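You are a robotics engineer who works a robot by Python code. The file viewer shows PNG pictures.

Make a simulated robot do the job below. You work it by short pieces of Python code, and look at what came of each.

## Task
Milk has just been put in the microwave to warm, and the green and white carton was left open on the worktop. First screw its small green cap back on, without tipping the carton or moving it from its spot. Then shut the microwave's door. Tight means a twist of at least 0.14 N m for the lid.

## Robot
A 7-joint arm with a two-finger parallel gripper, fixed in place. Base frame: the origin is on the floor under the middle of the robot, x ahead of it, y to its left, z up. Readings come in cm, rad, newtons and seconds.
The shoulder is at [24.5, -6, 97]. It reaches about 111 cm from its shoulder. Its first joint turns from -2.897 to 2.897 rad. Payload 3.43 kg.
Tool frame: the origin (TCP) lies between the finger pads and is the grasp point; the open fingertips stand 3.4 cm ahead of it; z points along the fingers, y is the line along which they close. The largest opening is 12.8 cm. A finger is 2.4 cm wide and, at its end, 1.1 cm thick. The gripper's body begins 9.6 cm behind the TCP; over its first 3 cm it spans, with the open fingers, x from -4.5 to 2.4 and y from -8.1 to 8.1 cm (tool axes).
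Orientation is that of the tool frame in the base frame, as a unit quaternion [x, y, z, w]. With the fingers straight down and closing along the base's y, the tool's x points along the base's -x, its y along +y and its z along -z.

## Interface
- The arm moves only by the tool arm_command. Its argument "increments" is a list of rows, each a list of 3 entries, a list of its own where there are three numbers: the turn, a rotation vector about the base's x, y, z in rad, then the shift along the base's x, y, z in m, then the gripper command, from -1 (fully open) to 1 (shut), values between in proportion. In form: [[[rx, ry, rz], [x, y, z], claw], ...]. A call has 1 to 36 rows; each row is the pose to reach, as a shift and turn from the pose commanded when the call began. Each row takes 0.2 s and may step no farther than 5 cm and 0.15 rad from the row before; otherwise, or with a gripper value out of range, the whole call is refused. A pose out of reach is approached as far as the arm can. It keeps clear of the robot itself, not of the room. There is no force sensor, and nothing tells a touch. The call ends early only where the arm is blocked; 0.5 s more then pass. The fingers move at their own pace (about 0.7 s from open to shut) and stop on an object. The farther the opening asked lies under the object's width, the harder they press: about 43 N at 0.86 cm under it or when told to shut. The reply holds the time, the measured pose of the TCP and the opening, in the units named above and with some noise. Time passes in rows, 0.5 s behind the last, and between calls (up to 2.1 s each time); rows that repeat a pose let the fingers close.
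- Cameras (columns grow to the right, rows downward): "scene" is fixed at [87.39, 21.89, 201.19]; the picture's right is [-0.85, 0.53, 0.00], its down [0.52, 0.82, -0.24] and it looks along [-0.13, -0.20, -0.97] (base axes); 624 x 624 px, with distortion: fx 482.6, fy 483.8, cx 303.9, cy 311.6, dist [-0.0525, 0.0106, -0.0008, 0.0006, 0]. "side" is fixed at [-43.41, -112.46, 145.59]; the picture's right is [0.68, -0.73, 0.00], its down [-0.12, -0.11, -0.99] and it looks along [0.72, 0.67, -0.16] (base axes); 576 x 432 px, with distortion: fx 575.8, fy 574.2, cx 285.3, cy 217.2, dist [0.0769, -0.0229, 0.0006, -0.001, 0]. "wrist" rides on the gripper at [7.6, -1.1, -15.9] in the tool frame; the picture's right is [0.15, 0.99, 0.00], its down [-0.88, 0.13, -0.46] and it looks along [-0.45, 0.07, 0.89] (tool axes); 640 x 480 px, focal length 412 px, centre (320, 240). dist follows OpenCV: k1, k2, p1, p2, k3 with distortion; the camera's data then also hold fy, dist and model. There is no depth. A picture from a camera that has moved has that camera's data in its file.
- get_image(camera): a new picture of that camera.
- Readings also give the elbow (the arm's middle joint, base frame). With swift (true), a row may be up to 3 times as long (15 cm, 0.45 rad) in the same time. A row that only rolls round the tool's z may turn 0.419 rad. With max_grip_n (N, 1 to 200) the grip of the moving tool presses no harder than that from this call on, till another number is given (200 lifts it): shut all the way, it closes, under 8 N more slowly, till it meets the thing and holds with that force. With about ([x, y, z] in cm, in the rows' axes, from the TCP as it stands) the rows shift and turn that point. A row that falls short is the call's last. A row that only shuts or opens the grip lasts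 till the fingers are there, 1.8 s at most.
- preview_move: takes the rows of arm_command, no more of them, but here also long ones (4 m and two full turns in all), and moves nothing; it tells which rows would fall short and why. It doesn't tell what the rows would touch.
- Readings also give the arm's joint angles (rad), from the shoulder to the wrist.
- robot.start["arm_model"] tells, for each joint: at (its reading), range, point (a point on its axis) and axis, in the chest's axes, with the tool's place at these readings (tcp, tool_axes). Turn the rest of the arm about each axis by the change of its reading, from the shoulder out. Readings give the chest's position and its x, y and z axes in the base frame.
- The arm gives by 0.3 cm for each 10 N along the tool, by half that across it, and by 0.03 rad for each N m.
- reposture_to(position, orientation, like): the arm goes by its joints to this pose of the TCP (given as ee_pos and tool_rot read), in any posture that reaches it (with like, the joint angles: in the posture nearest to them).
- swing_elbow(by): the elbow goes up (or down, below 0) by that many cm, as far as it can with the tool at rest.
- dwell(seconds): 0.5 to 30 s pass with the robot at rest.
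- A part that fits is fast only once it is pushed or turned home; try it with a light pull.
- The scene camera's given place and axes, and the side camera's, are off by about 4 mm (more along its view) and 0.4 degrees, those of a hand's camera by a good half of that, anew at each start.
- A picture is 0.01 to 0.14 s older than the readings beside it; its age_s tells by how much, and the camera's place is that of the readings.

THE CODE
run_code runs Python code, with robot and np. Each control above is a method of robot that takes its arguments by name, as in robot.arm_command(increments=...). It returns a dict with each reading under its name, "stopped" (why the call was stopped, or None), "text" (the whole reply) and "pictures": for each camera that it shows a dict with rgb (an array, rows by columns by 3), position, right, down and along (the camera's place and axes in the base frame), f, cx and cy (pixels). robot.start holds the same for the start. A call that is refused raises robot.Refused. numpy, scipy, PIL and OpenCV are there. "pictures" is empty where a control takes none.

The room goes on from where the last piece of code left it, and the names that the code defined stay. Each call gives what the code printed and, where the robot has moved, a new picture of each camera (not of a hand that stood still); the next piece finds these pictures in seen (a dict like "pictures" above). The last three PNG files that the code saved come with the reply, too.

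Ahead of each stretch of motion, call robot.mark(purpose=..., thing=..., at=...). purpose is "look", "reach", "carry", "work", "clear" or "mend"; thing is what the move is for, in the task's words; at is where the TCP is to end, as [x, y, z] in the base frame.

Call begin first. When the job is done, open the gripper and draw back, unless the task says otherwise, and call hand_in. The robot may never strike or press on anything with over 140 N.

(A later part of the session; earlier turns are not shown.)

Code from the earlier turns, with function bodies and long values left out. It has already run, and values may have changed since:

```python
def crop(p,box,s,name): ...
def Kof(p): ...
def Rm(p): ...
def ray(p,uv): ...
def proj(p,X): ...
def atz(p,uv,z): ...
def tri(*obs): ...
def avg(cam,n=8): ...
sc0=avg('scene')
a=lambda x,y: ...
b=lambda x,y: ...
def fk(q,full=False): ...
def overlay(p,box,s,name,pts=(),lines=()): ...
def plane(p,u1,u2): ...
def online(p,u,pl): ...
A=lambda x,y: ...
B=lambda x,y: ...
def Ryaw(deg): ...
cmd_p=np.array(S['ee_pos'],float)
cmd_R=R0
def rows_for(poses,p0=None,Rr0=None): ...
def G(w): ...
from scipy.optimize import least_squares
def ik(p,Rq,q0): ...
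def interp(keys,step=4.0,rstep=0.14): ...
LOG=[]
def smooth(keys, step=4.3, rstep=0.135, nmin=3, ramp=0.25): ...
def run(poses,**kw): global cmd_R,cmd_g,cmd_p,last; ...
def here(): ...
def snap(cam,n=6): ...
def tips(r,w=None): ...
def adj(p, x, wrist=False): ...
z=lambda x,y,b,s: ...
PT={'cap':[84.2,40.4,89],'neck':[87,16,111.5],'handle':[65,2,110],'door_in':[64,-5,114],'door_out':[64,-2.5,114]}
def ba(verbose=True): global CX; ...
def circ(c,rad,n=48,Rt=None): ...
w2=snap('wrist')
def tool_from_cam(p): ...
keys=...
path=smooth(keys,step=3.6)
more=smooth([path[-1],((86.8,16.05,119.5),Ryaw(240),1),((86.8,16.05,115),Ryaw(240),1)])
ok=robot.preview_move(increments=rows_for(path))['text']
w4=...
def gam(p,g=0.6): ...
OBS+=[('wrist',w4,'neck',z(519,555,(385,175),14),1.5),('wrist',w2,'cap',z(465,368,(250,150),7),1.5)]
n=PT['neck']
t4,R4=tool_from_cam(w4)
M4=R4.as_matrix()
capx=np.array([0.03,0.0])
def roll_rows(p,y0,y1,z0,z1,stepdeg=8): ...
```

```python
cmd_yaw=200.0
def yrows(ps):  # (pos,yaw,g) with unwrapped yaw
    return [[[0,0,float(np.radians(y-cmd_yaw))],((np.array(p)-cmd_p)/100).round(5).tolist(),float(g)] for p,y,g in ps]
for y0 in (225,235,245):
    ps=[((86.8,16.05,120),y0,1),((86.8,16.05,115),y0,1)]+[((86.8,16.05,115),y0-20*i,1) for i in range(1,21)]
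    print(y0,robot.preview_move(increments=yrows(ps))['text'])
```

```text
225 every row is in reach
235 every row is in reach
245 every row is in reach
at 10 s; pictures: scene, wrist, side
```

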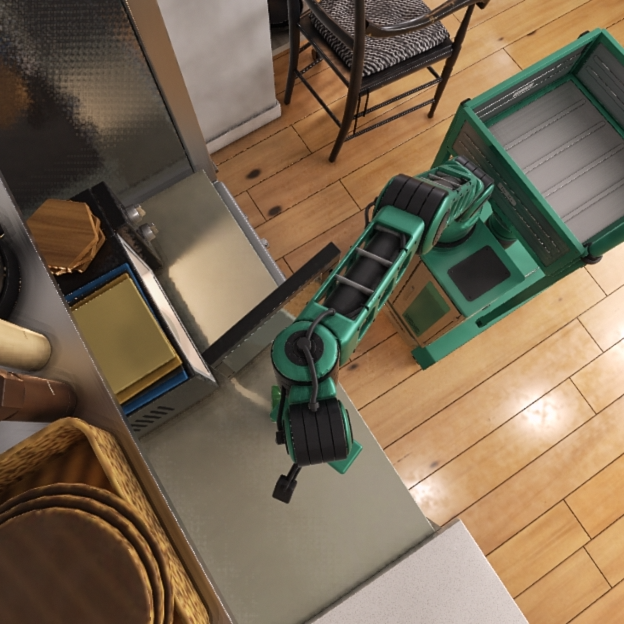

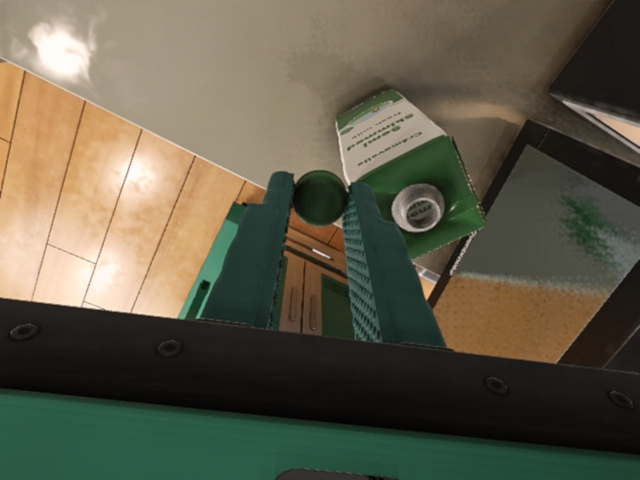

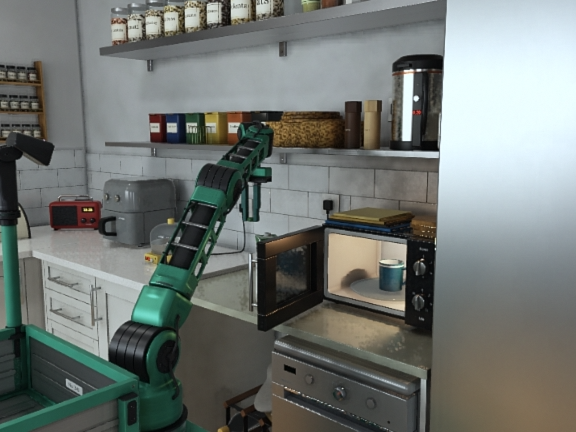

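```python
capx=np.array([0.09,0.0])
def over(nxy,yaw,zz):
    o=Ryaw(yaw).as_matrix()@[*capx,0]; return np.array([nxy[0]-o[0],nxy[1]-o[1],zz])
tgt=over(n,228,118.0)
path=smooth([here(),((86.7,17.5,118.8),Ryaw(221),1),(tgt,Ryaw(228),1)],step=2.0)
print(len(path))
r=run(path);cmd_yaw=228.
w5=snap('wrist');d5=snap('side')
t5,R5=tool_from_cam(w5);print(t5,(R5*cmd_R.inv()).as_rotvec())
overlay(adj(w4,CX['wrist']),(385,175,455,245),14,'c.png',[n],[circ(n,1.08),circ(n-[0,0,1.3],1.66)])
overlay(gam(adj(w5,CX['wrist']),.7),(280,140,360,230),12,'a.png',[n],[circ(n,1.08),circ(n-[0,0,1.3],1.66)])
overlay(gam(w5,.7),(220,60,420,280),5,'b.png')
```

```text
5
t: 11.9
ee_pos: [86.49, 16.01, 118.06]
tool_rot: [0.914, 0.405, -0.001, -0.001]
opening: 2.62
joint angles: [-0.068, 0.634, 0.44, 0.782, -0.949, 1.894, -2.623]
elbow: [54.05, -2.17, 131.6]
joints allow a turn about the tool's z of: [4.014, -0.349]
chest position: [25.89, 0.04, 96.68]
chest axes: [[0.9999, -0.0001, -0.0138], [0.0001, 1.0, 0.0], [0.0138, 0.0, 0.9999]]
cmd [ 86.75  15.98 118.  ] err [-0.26  0.03  0.06] [ 0.001   0.0026 -0.0035]
[ 86.68272118  16.03205378 118.01353787] [-0.00188586  0.00034685 -0.00372918]
at 12 s; pictures: scene, wrist, side, c.png, a.png, b.png
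```

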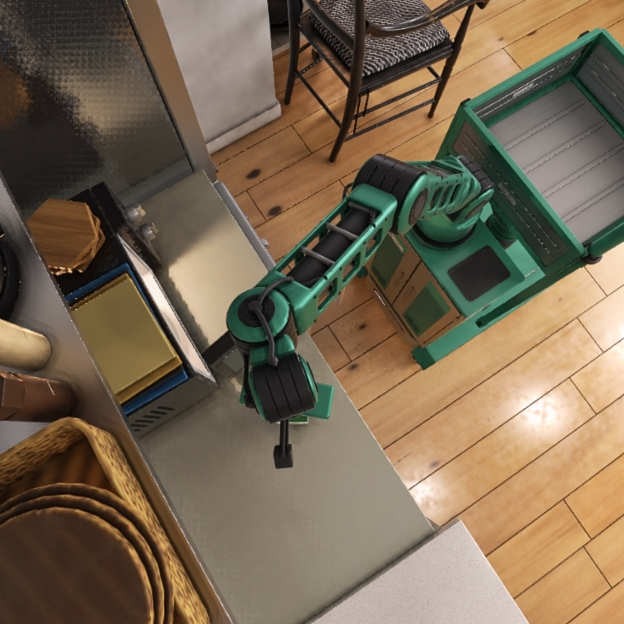

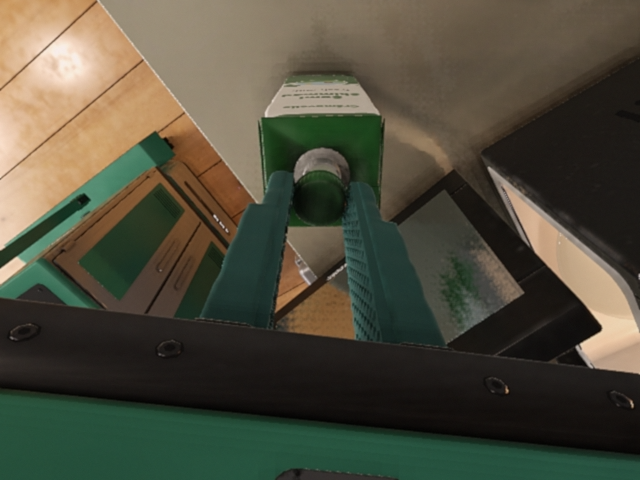

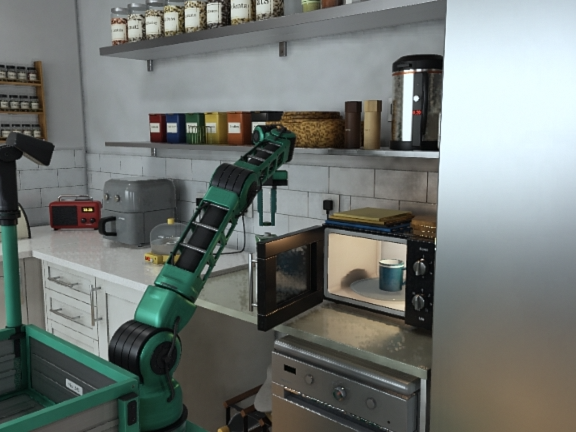

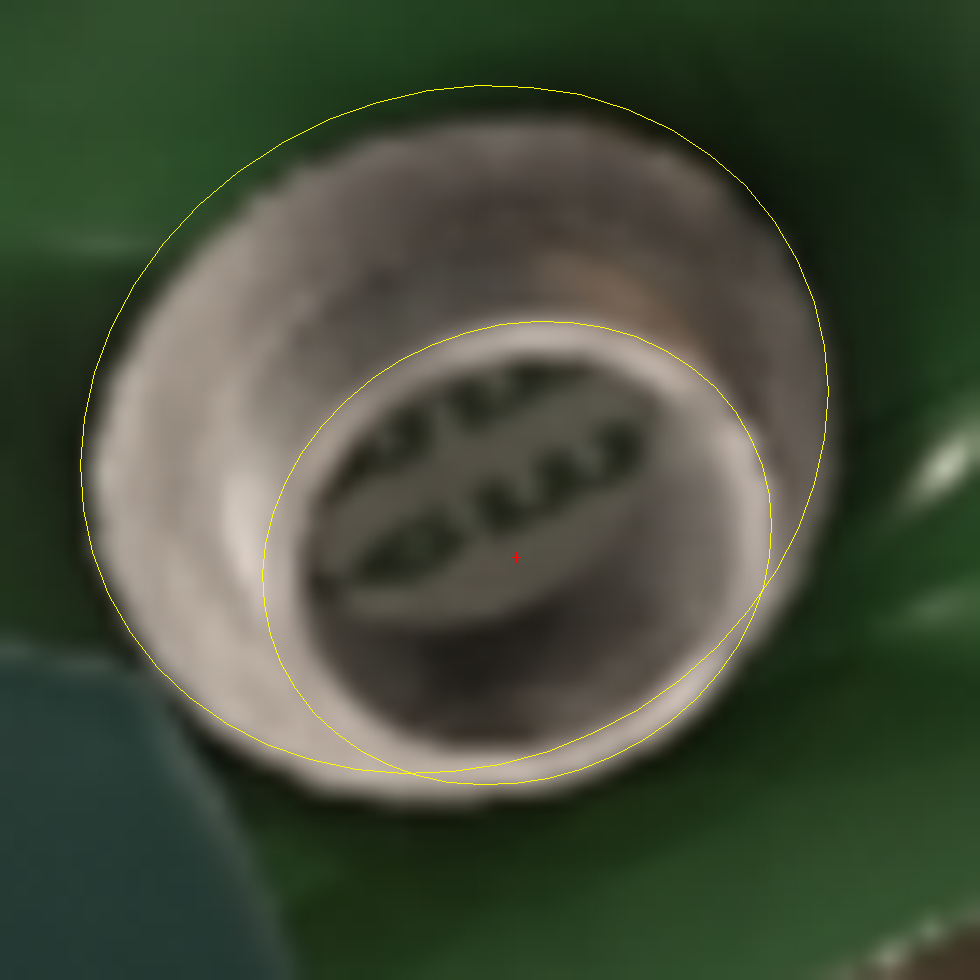

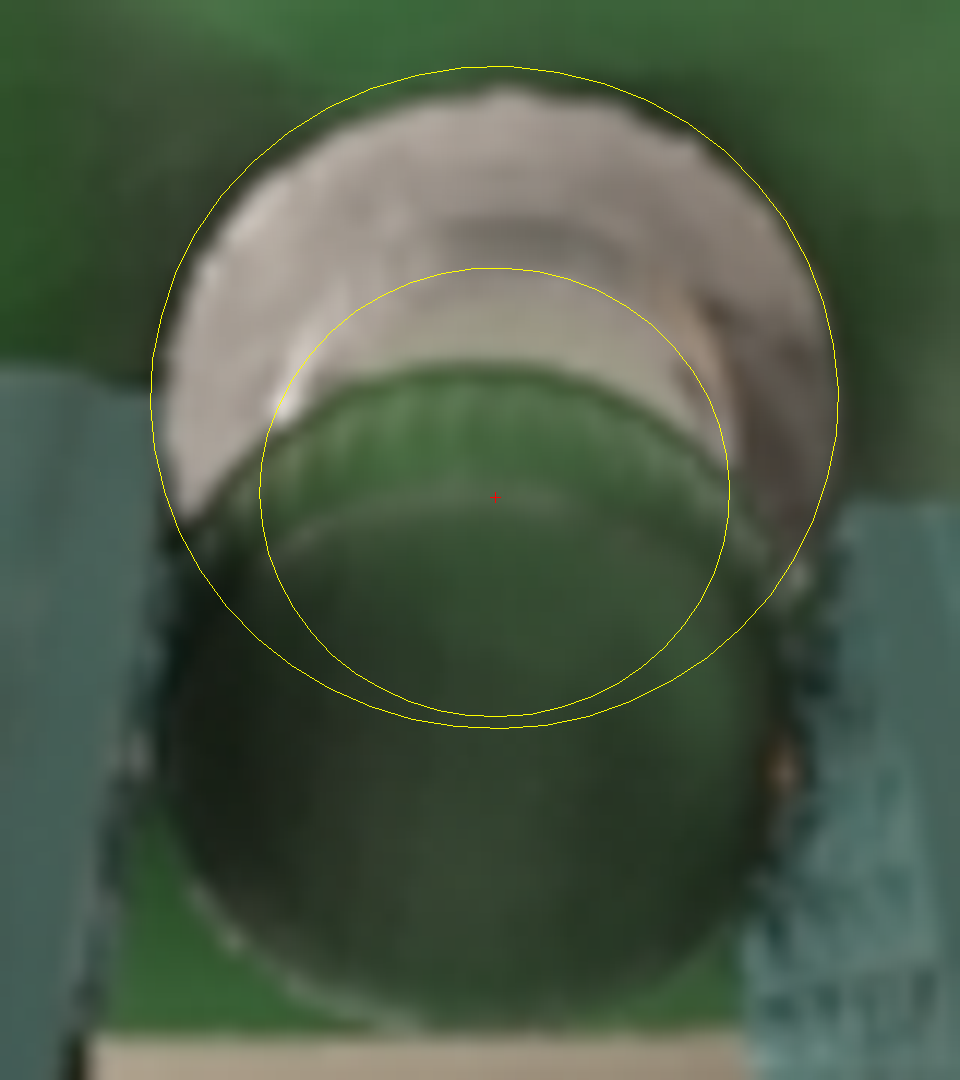

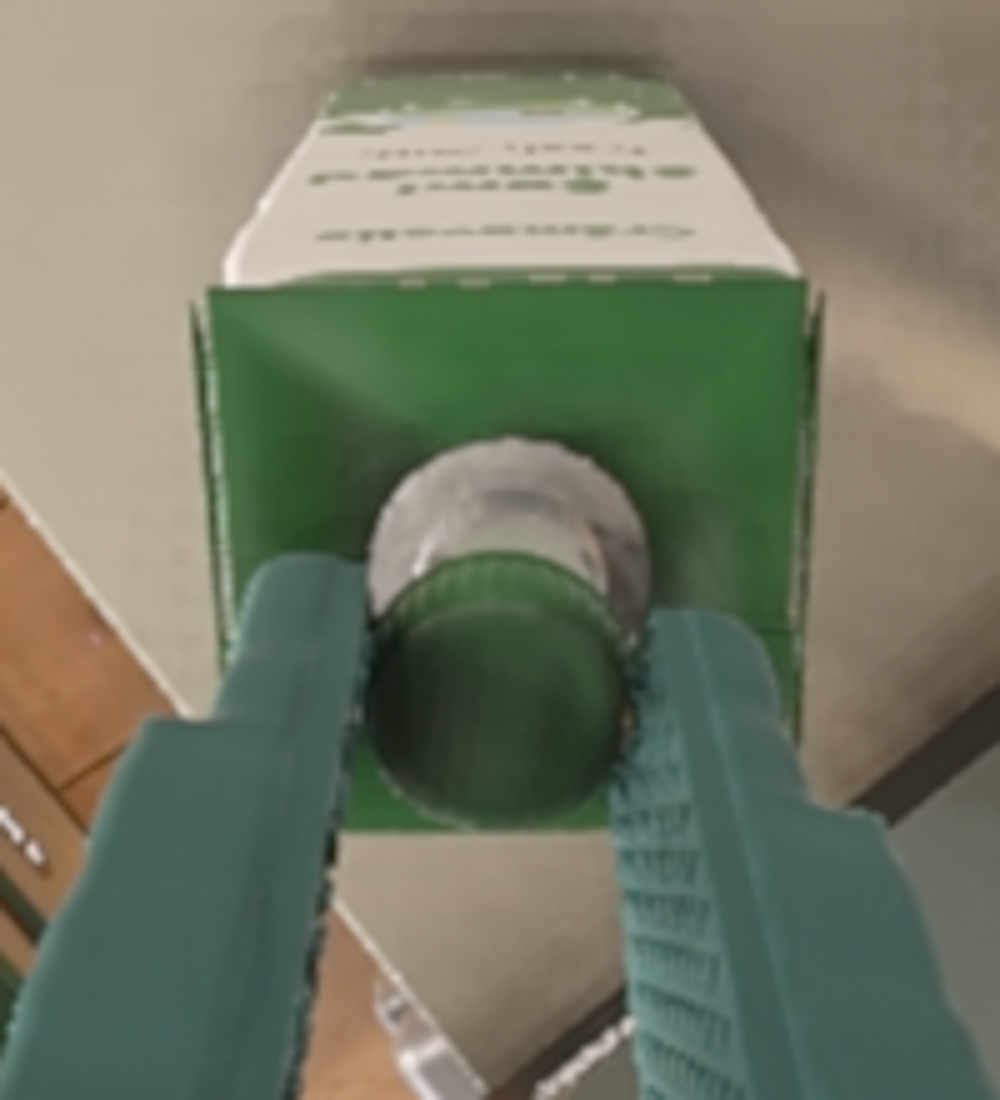

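```python
from scipy.ndimage import map_coordinates
def edgepts(p,c3,rad,angs,fun,half=4,Rt=None):
    # radial search in the picture round a projected circle; fun is high inside
    I=fun(p['rgb']);cc=proj(p,c3)[0];out=[]
    L=np.c_[rad*np.cos(angs),rad*np.sin(angs),0*angs]
    if Rt is not None:L=L@Rt.T
    for uv in proj(p,np.array(c3)+L):
        d=(uv-cc)/np.linalg.norm(uv-cc);s=np.arange(-half,half+.01,.1)
        v=map_coordinates(I,[uv[1]+s*d[1],uv[0]+s*d[0]],order=1,mode='nearest')
        hi_,lo_=v[:10].mean(),v[-10:].mean()
        if hi_<=lo_: continue
        k=np.where(v<(hi_+lo_)/2)[0]
        if len(k) and k[0]>0: out.append(uv+s[k[0]]*d)
    return np.array(out)
blue=lambda im:im[...,2]
W4=adj(w4,CX['wrist']);W5=adj(w5,CX['wrist']);SC=adj(sc0,CX['scene'])
fc=n-[0,0,1.1]
e4=edgepts(W4,fc,1.63,np.radians(np.arange(0,360,8.)),blue,3)
e5=edgepts(W5,fc,1.63,np.radians(np.arange(48-88,48+85,5.)),blue,3)
def fitc(p,e,zz):
    X=np.array([atz(p,u,zz) for u in e])
    s=least_squares(lambda x:np.hypot(X[:,0]-x[0],X[:,1]-x[1])-x[2],[*n[:2],1.6],loss='soft_l1',f_scale=.03); return s.x.round(3),np.std(s.fun).round(3)
for zz in (110.8,111.1,111.4):
    print(zz,fitc(W4,e4,zz),fitc(W5,e5,zz))
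SD=adj(d5,CX['side'])
M5=R5.as_matrix()
overlay(gam(SD,.7),(245,210,295,250),22,'a.png',[n,t5+M5@[0,0,3.73]],[circ(n,1.08),circ(n-[0,0,1.1],1.63)])
print('cap in world',t5+M5@[*capx,3.73])
```

```text
110.8 (array([86.685, 15.86 ,  1.663]), np.float64(0.03)) (array([86.756, 15.902,  1.653]), np.float64(0.013))
111.1 (array([86.76 , 15.988,  1.642]), np.float64(0.03)) (array([86.81 , 15.985,  1.631]), np.float64(0.013))
111.4 (array([86.835, 16.117,  1.621]), np.float64(0.029)) (array([86.865, 16.068,  1.61 ]), np.float64(0.013))
cap in world [ 86.74188506  16.0916798  114.28339788]
at 12 s; pictures: a.png
```

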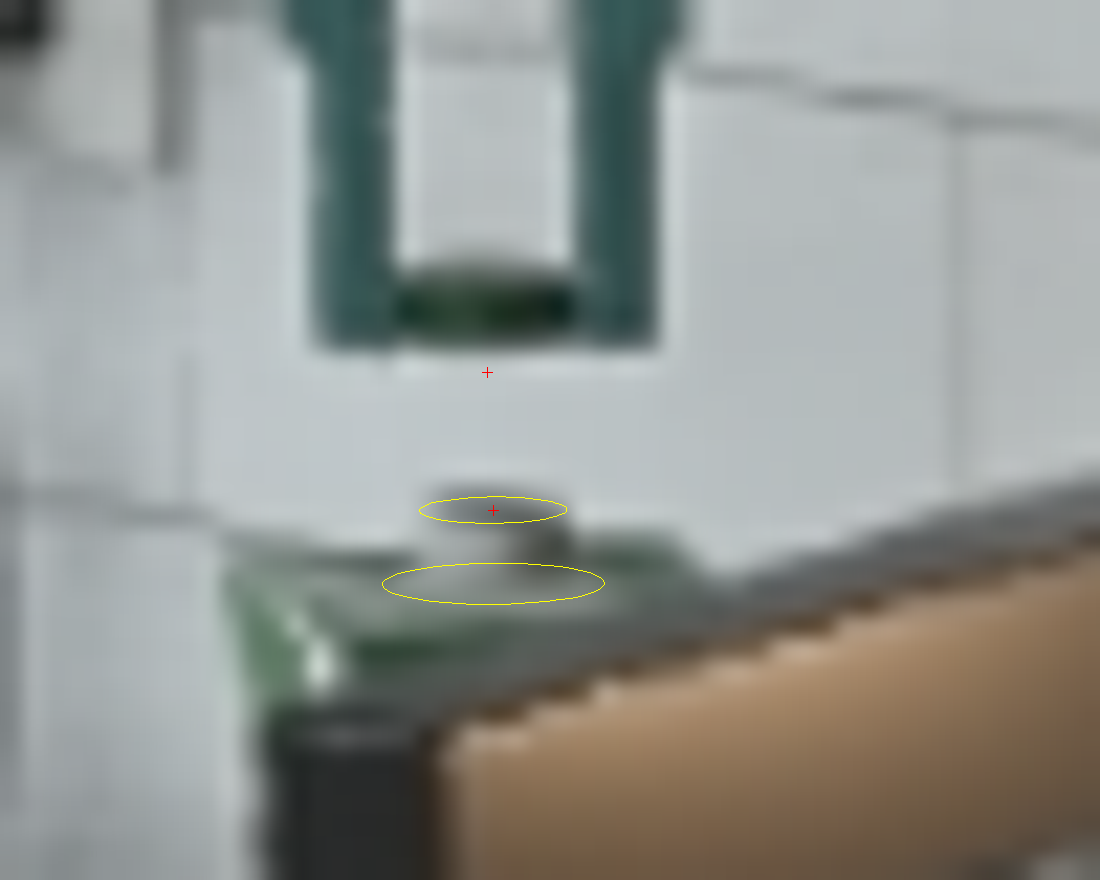

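```python
overlay(gam(w4,.6),(425,125,500,245),9,'a.png')
overlay(gam(sc0,.6),(262,377,320,432),17,'b.png')
zc=lambda x,y:z(x,y,(255,370),12); z4=lambda x,y:z(x,y,(320,70),5); z5=lambda x,y:z(x,y,(220,60),5)
print('near right eave',tri((SC,zc(205,618)),(W4,z4(645,330)),(W5,z5(806,280))))
print('far right eave',tri((SC,zc(205,190)),(W4,z4(828,778))))
print('near left eave',tri((SC,zc(625,620)),(W5,z5(208,290))))
print('glint',tri((SC,zc(293,280)),(W4,z4(662,690))))
for zz in (110,110.5,111,111.5):
    print(zz,atz(W4,z4(790,680),zz).round(2),atz(W4,z4(770,620),zz).round(2),atz(W5,z5(800,635),zz).round(2),atz(SC,zc(205,345),zz).round(2))
```

```text
near right eave (array([ 91.33,  17.05, 111.23]), [array([-0.01, -0.06]), array([0.26, 0.08]), array([-0.24, -0.39])])
far right eave (array([ 87.92,  11.58, 111.19]), [array([ 0.42, -0.07]), array([ 1.14, -0.68])])
near left eave (array([ 85.94,  20.48, 111.22]), [array([0.1 , 0.09]), array([0.37, 0.28])])
glint (array([ 87.51,  13.3 , 109.49]), [array([ 0.27, -0.02]), array([ 0.71, -0.4 ])])
110 [ 88.48  12.21 110.  ] [ 89.02  12.96 110.  ] [ 89.18  13.11 110.  ] [ 89.24  13.46 110.  ]
110.5 [ 88.56  12.49 110.5 ] [ 89.09  13.22 110.5 ] [ 89.21  13.3  110.5 ] [ 89.23  13.5  110.5 ]
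111 [ 88.65  12.77 111.  ] [ 89.16  13.49 111.  ] [ 89.25  13.49 111.  ] [ 89.22  13.55 111.  ]
111.5 [ 88.73  13.05 111.5 ] [ 89.24  13.76 111.5 ] [ 89.29  13.69 111.5 ] [ 89.21  13.59 111.5 ]
at 12 s; pictures: a.png, b.png
```

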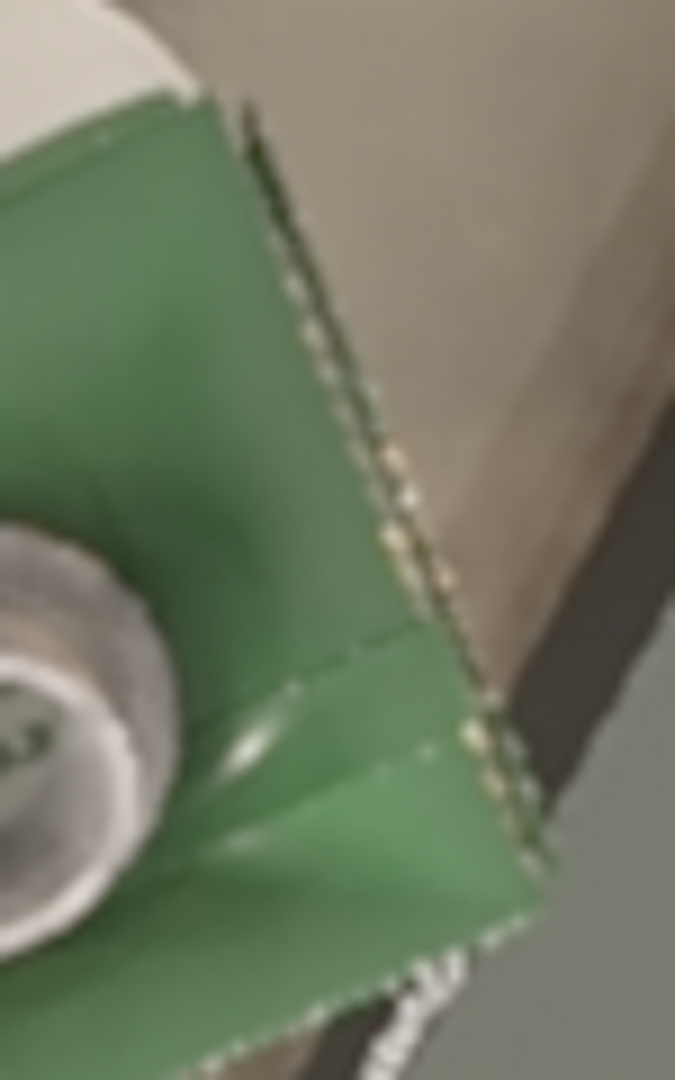

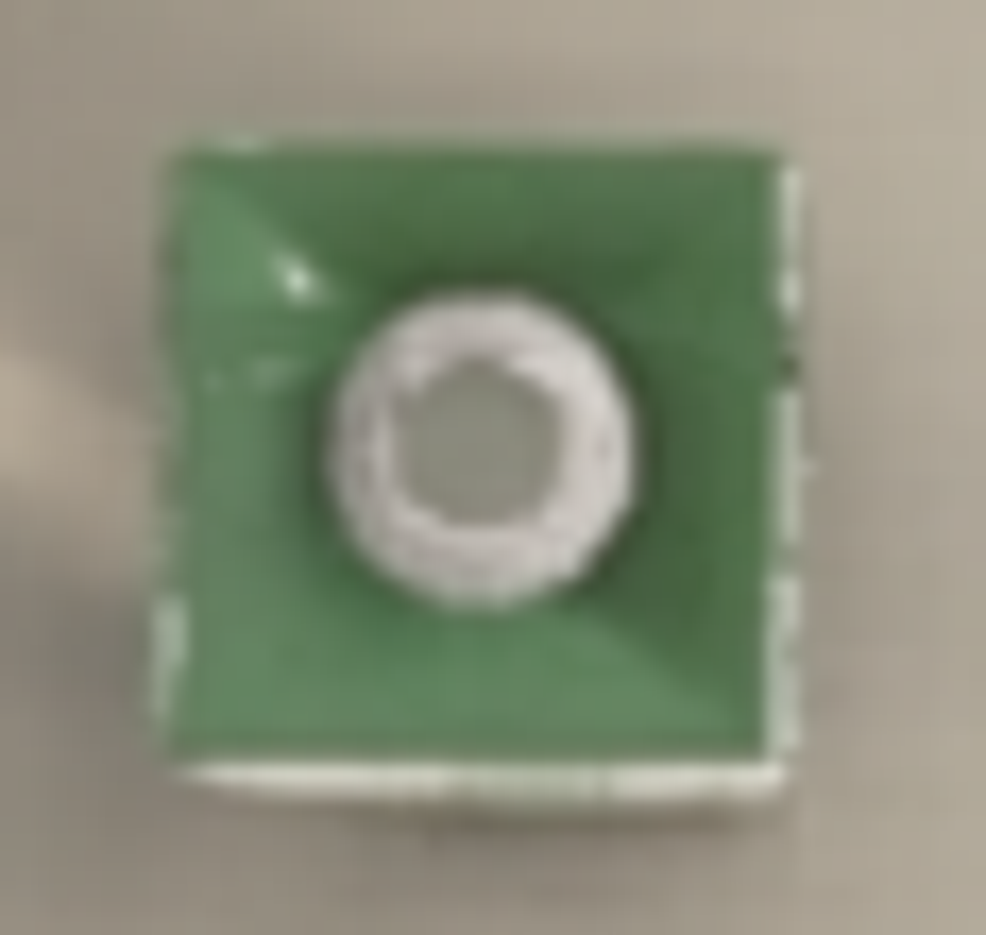

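```python
def to_tool(p,t,Rt):
    q=dict(p);M=Rt.as_matrix()
    q['position']=M.T@(np.array(p['position'])-t)
    for k in('right','down','along'): q[k]=M.T@np.array(p[k])
    return q
WT4=to_tool(W4,t4,R4);WT5=to_tool(W5,t5,R5)
lum=lambda im:255-im[...,2]
for WT in (WT4,WT5):
    ea=edgepts(WT,[0.15,0,3.4],1.3,np.radians(np.arange(-55,56,4.)),lum,3)
    eb=edgepts(WT,[0.15,0,2.55],1.27,np.radians(np.arange(135,226,4.)),lum,3)
    for e,zz in((ea,3.4),(eb,2.55)):
        if len(e)<8: continue
        X=np.array([atz(WT,u,zz) for u in e])
        for rad in (None,1.31):
            s=least_squares(lambda x:np.hypot(X[:,0]-x[0],X[:,1]-x[1])-(x[2] if rad is None else rad),[0,0,1.3],loss='soft_l1',f_scale=.03);print(zz,s.x.round(3),np.std(s.fun).round(3))
print('tip corners',atz(WT4,z(110,180,(285,160),13),3.4),atz(WT4,z(862,295,(285,160),13),3.4))
X=np.array([atz(WT5,u,t5[2]-111.2) for u in e5])
s=least_squares(lambda x:np.hypot(X[:,0]-x[0],X[:,1]-x[1])-x[2],[0,0,1.6],loss='soft_l1',f_scale=.03);print('flange in tool',s.x.round(3))
```

```text
3.4 [ 0.166 -0.01   1.339] 0.003
3.4 [ 0.2   -0.011  1.3  ] 0.006
2.55 [0.334 0.049 1.36 ] 0.009
2.55 [0.28  0.048 1.3  ] 0.01
3.4 [ 0.223 -0.027  1.286] 0.026
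3.4 [ 0.196 -0.023  1.3  ] 0.028
2.55 [-0.023  0.101  1.107] 0.038
2.55 [0.198 0.128 1.3  ] 0.046
tip corners [ 1.10014508 -1.44385194  3.4       ] [1.06982192 1.42109254 3.4       ]
flange in tool [0.094 0.114 1.624]
at 12 s; pictures: none, as the robot has not moved
```

```python
capx=np.array([0.2,0.0])
tgt=cmd_p+[0.02,-0.16,0];tgt[2]=115.85
r=run([(tgt+[0,0,dz],cmd_R,1) for dz in (1.4,0.6,0.15,0)])
def flange(w,show='a.png'):
    W=adj(w,CX['wrist']);t,Rt=tool_from_cam(w);WT=to_tool(W,t,Rt)
    c3=Rt.as_matrix().T@(np.array([86.82,16.0,111.2])-t)
    ea=edgepts(WT,c3,1.63,np.radians(np.arange(-50,51,4.)),blue,3.5)
    X=np.array([atz(WT,u,c3[2]) for u in ea])
    s=least_squares(lambda x:np.hypot(X[:,0]-x[0],X[:,1]-x[1])-1.624,[0,0],loss='soft_l1',f_scale=.03)
    print('t',t.round(2),'pred',c3.round(2),'flange in tool',s.x.round(3),np.std(s.fun).round(3),len(ea))
    overlay(gam(WT,.7),(280,140,360,235),11,show,[],[circ([*s.x,c3[2]],1.624),circ([*capx,3.4],1.31),circ([*capx,2.6],1.28)])
    return WT
w6=snap('wrist');d6=snap('side')
WT6=flange(w6)
overlay(gam(adj(d6,CX['side']),.7),(245,210,295,250),22,'b.png')
overlay(gam(w6,.7),(220,60,420,280),5,'c.png')
```

```text
t: 13.0
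ee_pos: [86.61, 15.93, 115.88]
tool_rot: [0.914, 0.405, -0.002, 0.0]
opening: 2.62
joint angles: [-0.077, 0.625, 0.374, 0.84, -1.047, 1.826, -2.56]
elbow: [54.12, -2.47, 131.78]
joints allow a turn about the tool's z of: [4.538, -0.524]
chest position: [25.89, 0.04, 96.68]
chest axes: [[0.9999, -0.0001, -0.0138], [0.0001, 1.0, 0.0], [0.0138, 0.0, 0.9999]]
cmd [ 86.77  15.82 115.85] err [-0.16  0.11  0.03] [-0.0016  0.0037 -0.0035]
t [ 86.63  15.94 116.03] pred [0.19 0.09 4.83] flange in tool [0.144 0.041] 0.009 26
at 13 s; pictures: scene, wrist, side, a.png, b.png, c.png
```

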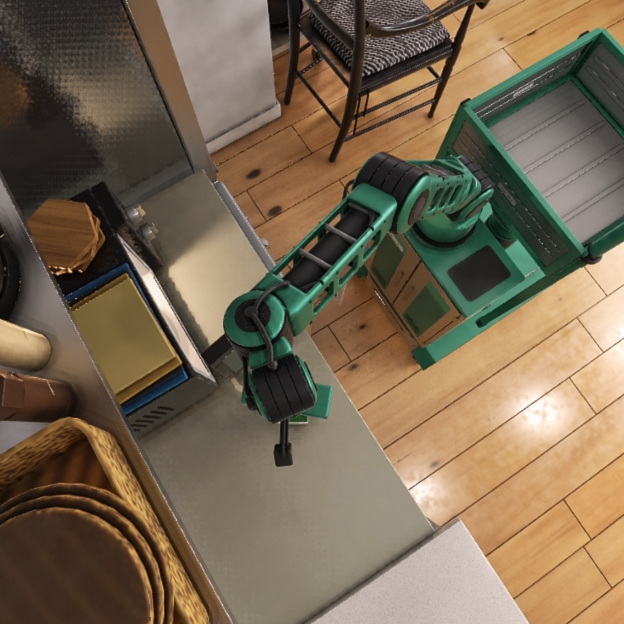

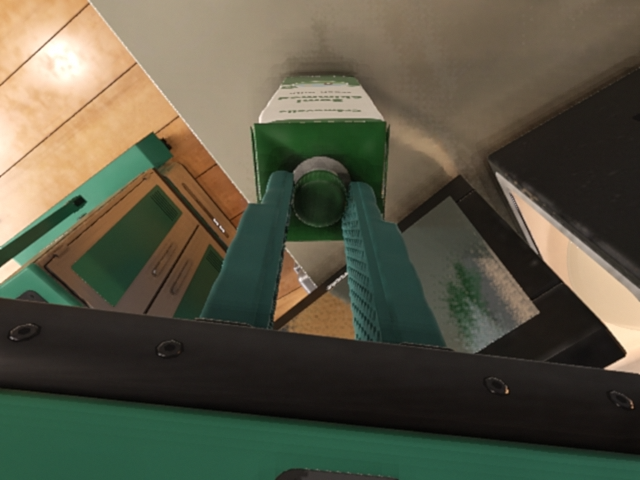

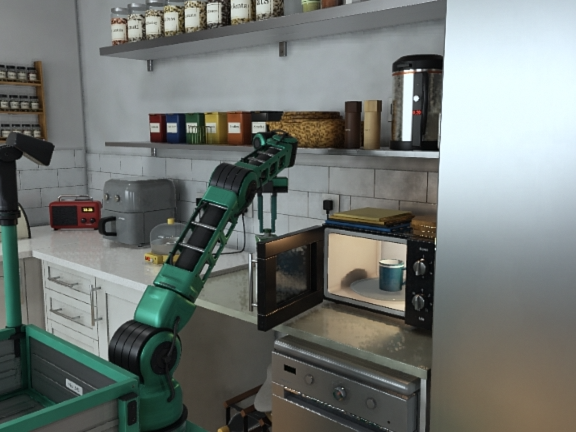

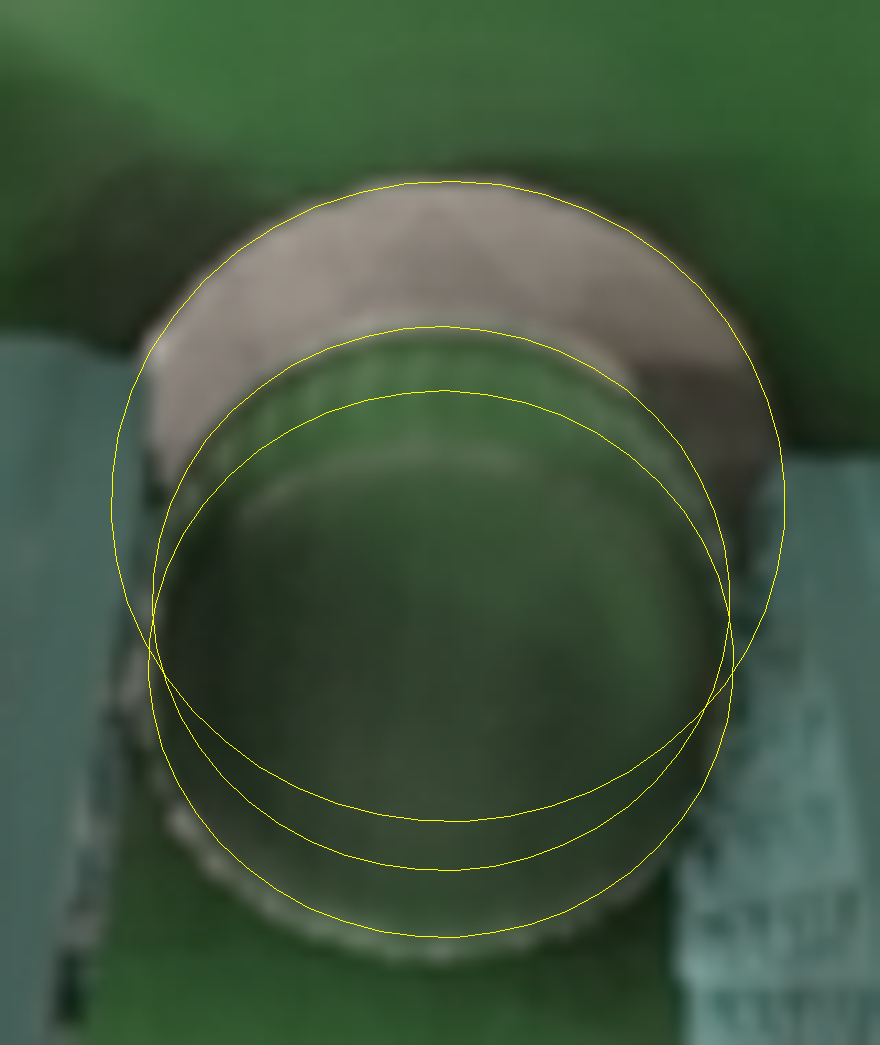

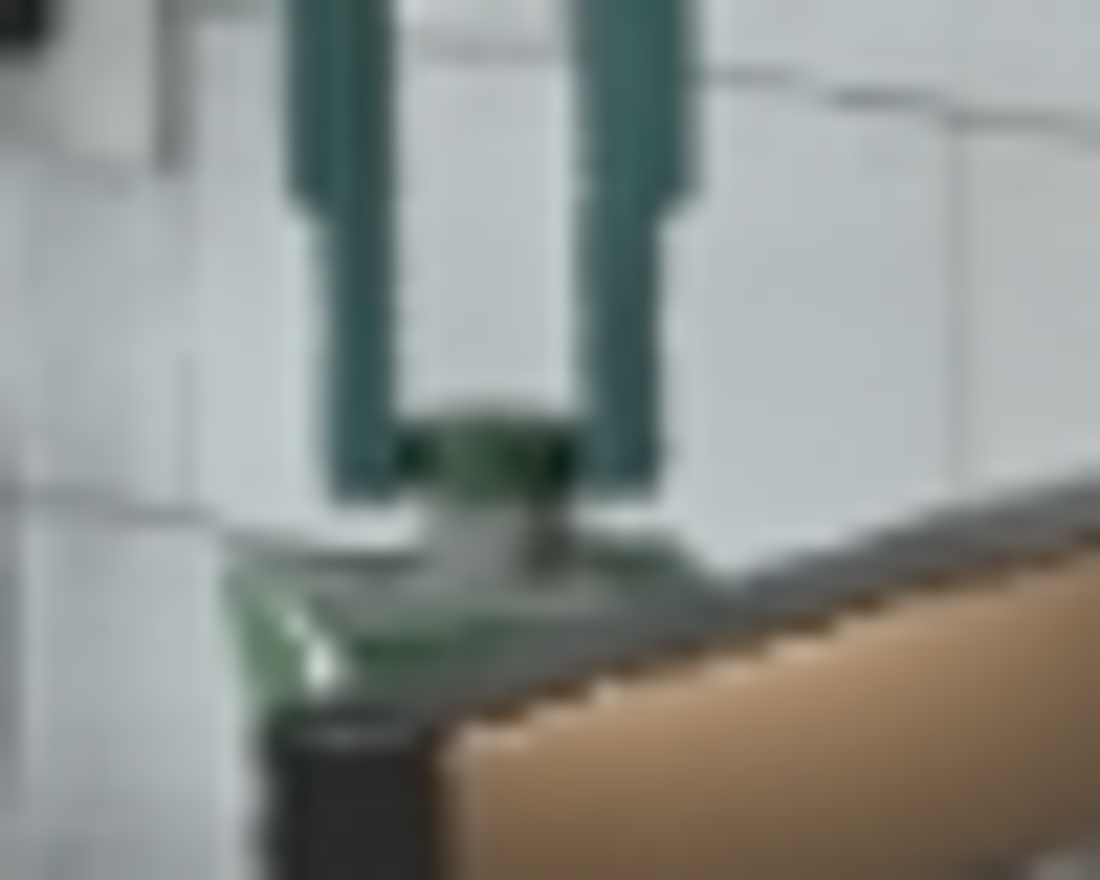

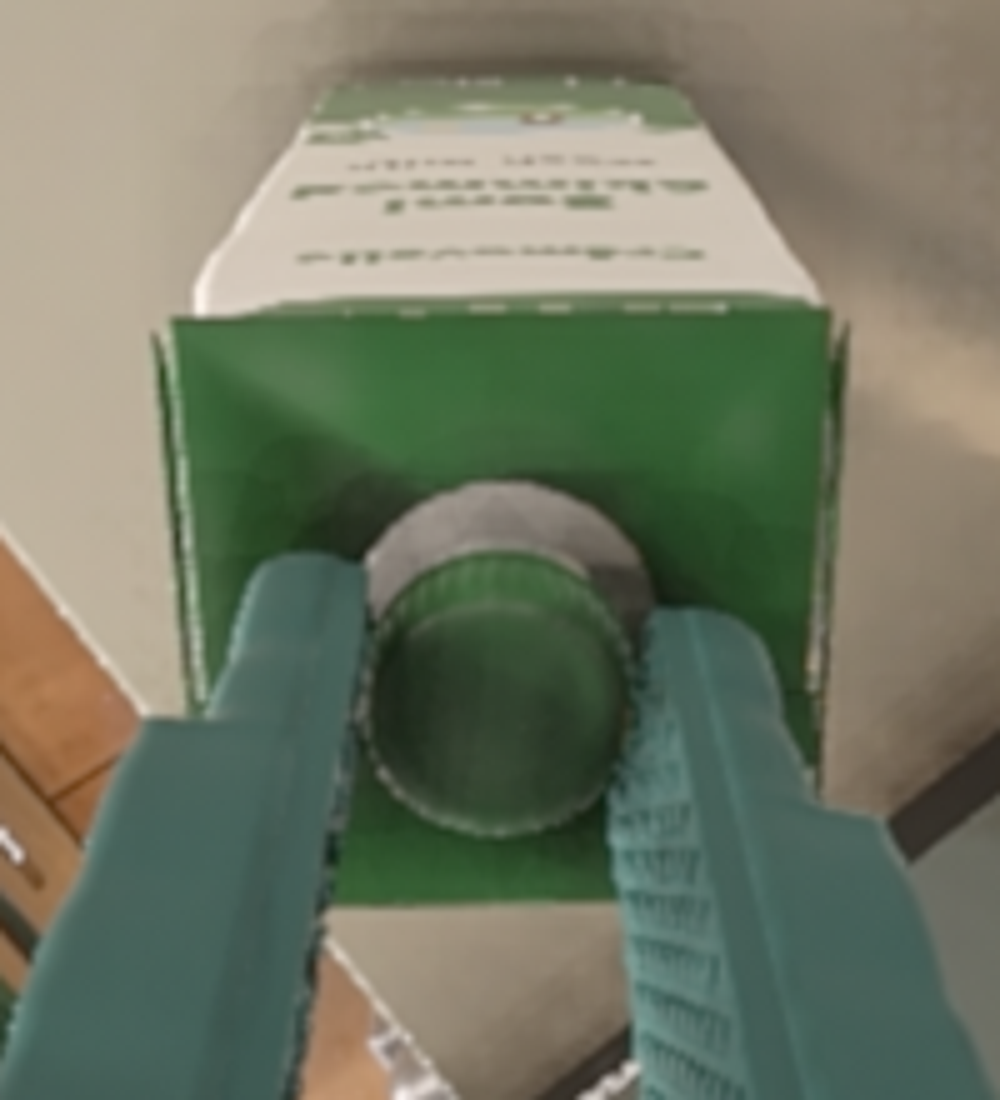

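```python
tgt=cmd_p+[0.02,-0.07,0];tgt[2]=114.85
r=run([(tgt+[0,0,dz],cmd_R,1) for dz in (0.7,0.4,0.15,0)])
w7=snap('wrist');d7=snap('side')
WT7=flange(w7)
overlay(gam(adj(d7,CX['side']),.7),(245,210,295,250),22,'b.png')
overlay(gam(w7,.7),(220,60,420,280),5,'c.png')
for rr in LOG[-3:]: print(fk(rr['joint angles'])[0].round(2))
```

```text
t: 14.0
ee_pos: [86.52, 15.77, 115.2]
tool_rot: [0.914, 0.405, 0.0, 0.001]
opening: 2.62
joint angles: [-0.084, 0.623, 0.342, 0.853, -1.091, 1.801, -2.534]
elbow: [54.41, -1.94, 131.65]
joints allow a turn about the tool's z of: [6.283, -0.698]
chest position: [25.87, 0.04, 96.69]
chest axes: [[0.9999, -0.0001, -0.0136], [0.0001, 1.0, 0.0], [0.0136, 0.0, 0.9999]]
cmd [ 86.79  15.75 114.85] err [-0.27  0.02  0.35] [-0.0018 -0.0008 -0.0035]
t [ 86.58  15.9  115.26] pred [0.24 0.1  4.06] flange in tool [0.144 0.001] 0.01 26
[ 85.06  16.02 119.3 ]
[ 85.02  15.97 117.17]
[ 85.12  15.83 116.53]
at 14 s; pictures: scene, wrist, side, a.png, b.png, c.png
```

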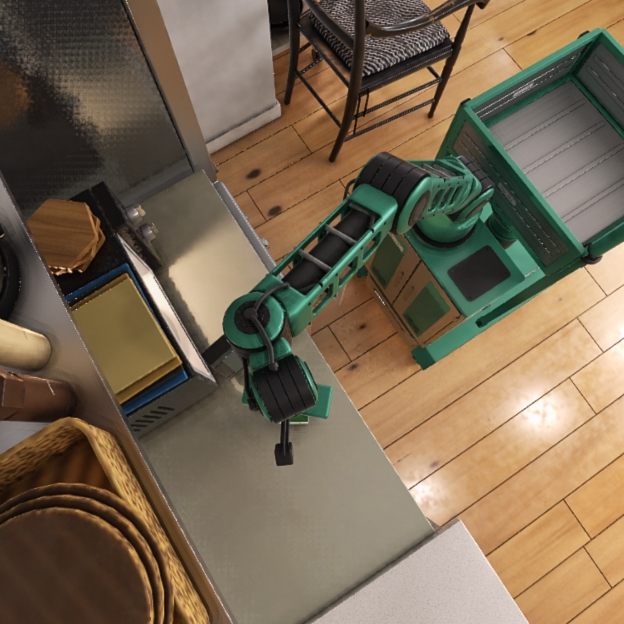

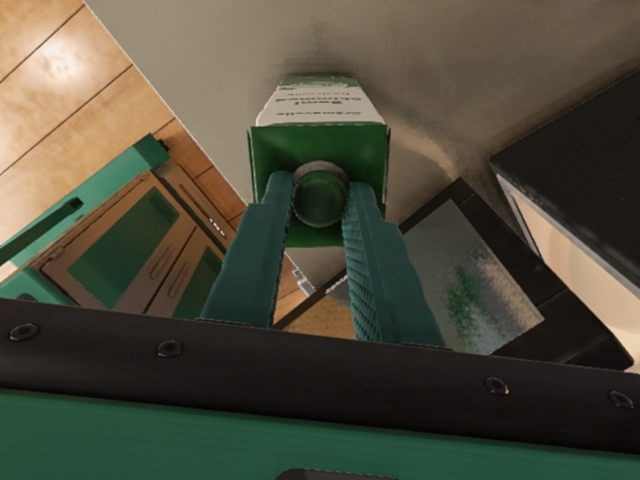

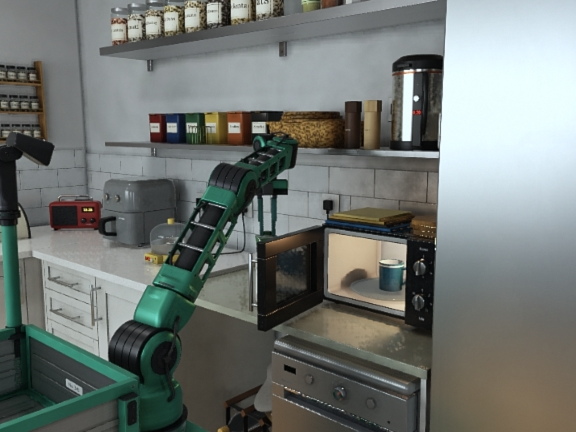

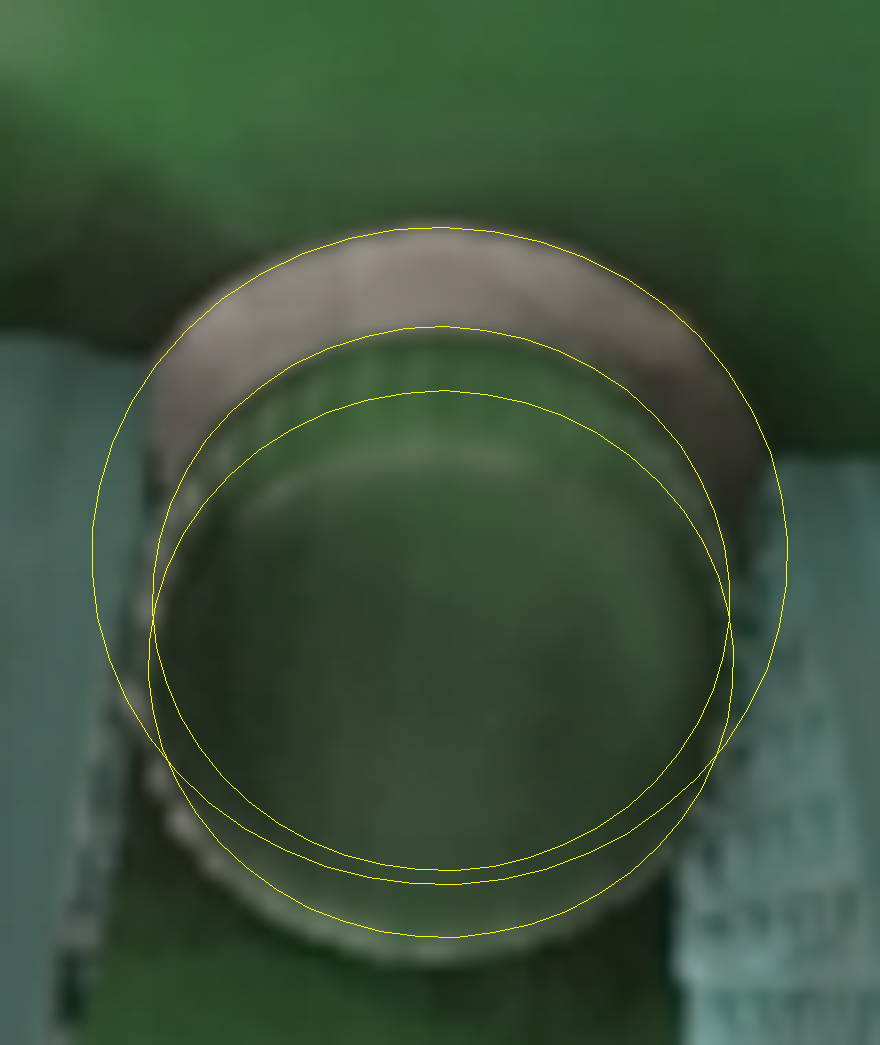

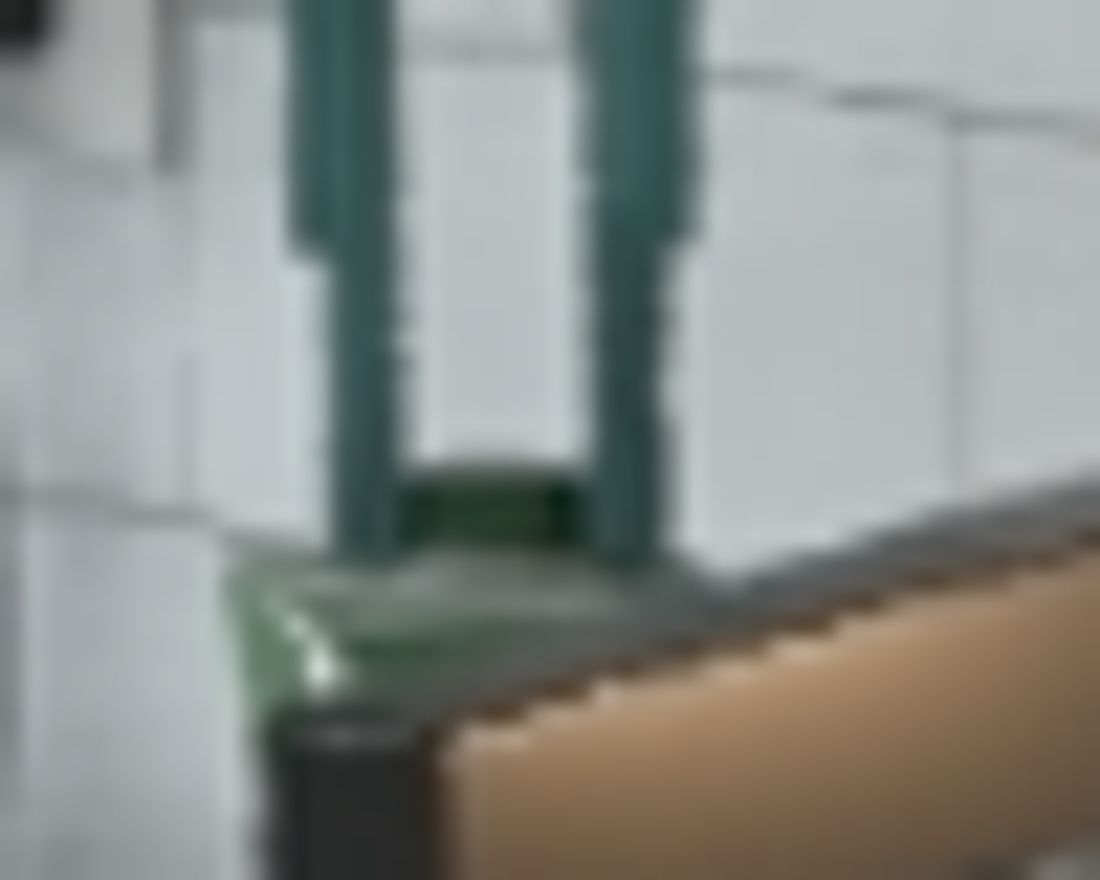

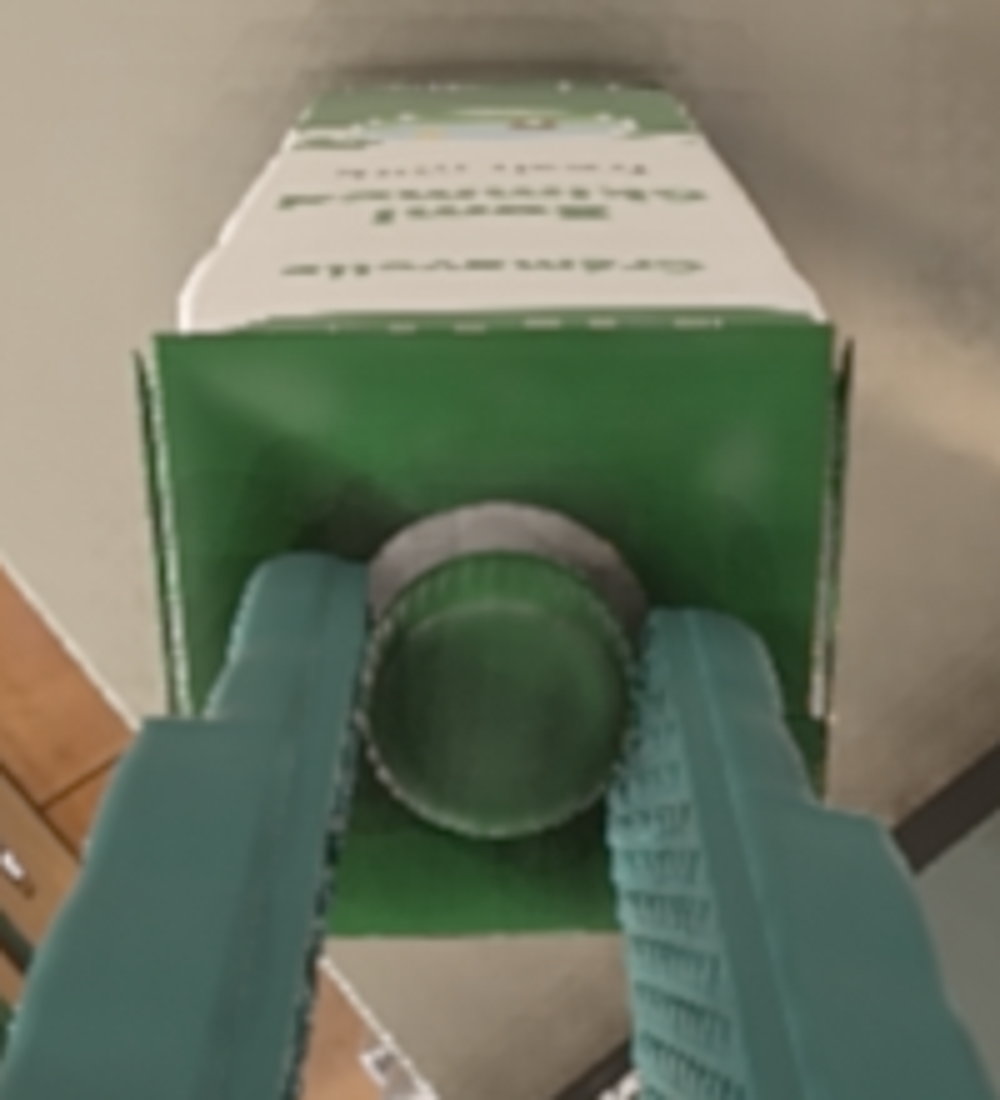

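```python
capx=np.array([0.15,0.0])
CEN=(cmd_p+cmd_R.as_matrix()@[*capx,0])[:2]
def turn(deg,z1,stepdeg=8.0,**kw):
    global cmd_yaw
    k=int(np.ceil(abs(deg)/stepdeg));z0=cmd_p[2]
    ps=[(over(CEN,cmd_yaw-deg*i/k,z0+(z1-z0)*i/k),Ryaw(cmd_yaw-deg*i/k),1.0) for i in range(1,k+1)]
    r=run(ps,**kw);cmd_yaw-=deg;return r
# carton top: fit of its square outline by greenness
def square(x,zz=111.2,hx=3.22,hy=3.25):
    c_,s_=np.cos(x[2]),np.sin(x[2]);M=np.array([[c_,-s_],[s_,c_]])
    L=np.array([[hx,hy],[-hx,hy],[-hx,-hy],[hx,-hy],[hx,hy]])@M.T+x[:2]
    return np.c_[L,np.full(5,zz)]
SQ0=np.array([86.92,16.03,np.arctan2(17.05-20.48,91.33-85.94)])
print(np.degrees(SQ0[2]))
def look(name='a.png'):
    w=snap('wrist');W=adj(w,CX['wrist']);t,Rt=tool_from_cam(w)
    print('tcp by camera',t.round(2),'by joints',(fk(last['joint angles'])[0]+[1.5,0,-1.3]).round(2),'yaw',cmd_yaw,'turned',228-cmd_yaw)
    overlay(gam(W,.7),(210,60,430,300),4.5,name,[],[square(SQ0)]);return W
overlay(gam(adj(w7,CX['wrist']),.7),(210,60,430,300),4.5,'b.png',[],[square(SQ0)])
robot.mark(purpose='work',thing='small green cap',at=[86.9,15.9,114.8])
r=turn(120,114.78)
W8=look()
```

```text
-32.471192290848485
t: 17.3
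ee_pos: [86.51, 16.06, 115.1]
tool_rot: [0.81, -0.586, -0.002, -0.004]
opening: 2.62
joint angles: [-0.298, 0.461, 0.019, 1.079, -0.274, 1.585, -1.3]
elbow: [47.5, 0.98, 136.15]
joints allow a turn about the tool's z of: [5.76, -2.793]
chest position: [25.87, 0.04, 96.69]
chest axes: [[0.9999, -0.0001, -0.0136], [0.0001, 1.0, 0.0], [0.0136, 0.0, 0.9999]]
cmd [ 86.84  16.   114.78] err [-0.33  0.06  0.32] [ 0.0088 -0.0015  0.004 ]
tcp by camera [ 86.53  15.87 115.06] by joints [ 86.62  15.92 115.04] yaw 108.0 turned 120.0
at 17 s; pictures: scene, wrist, side, b.png, a.png
```

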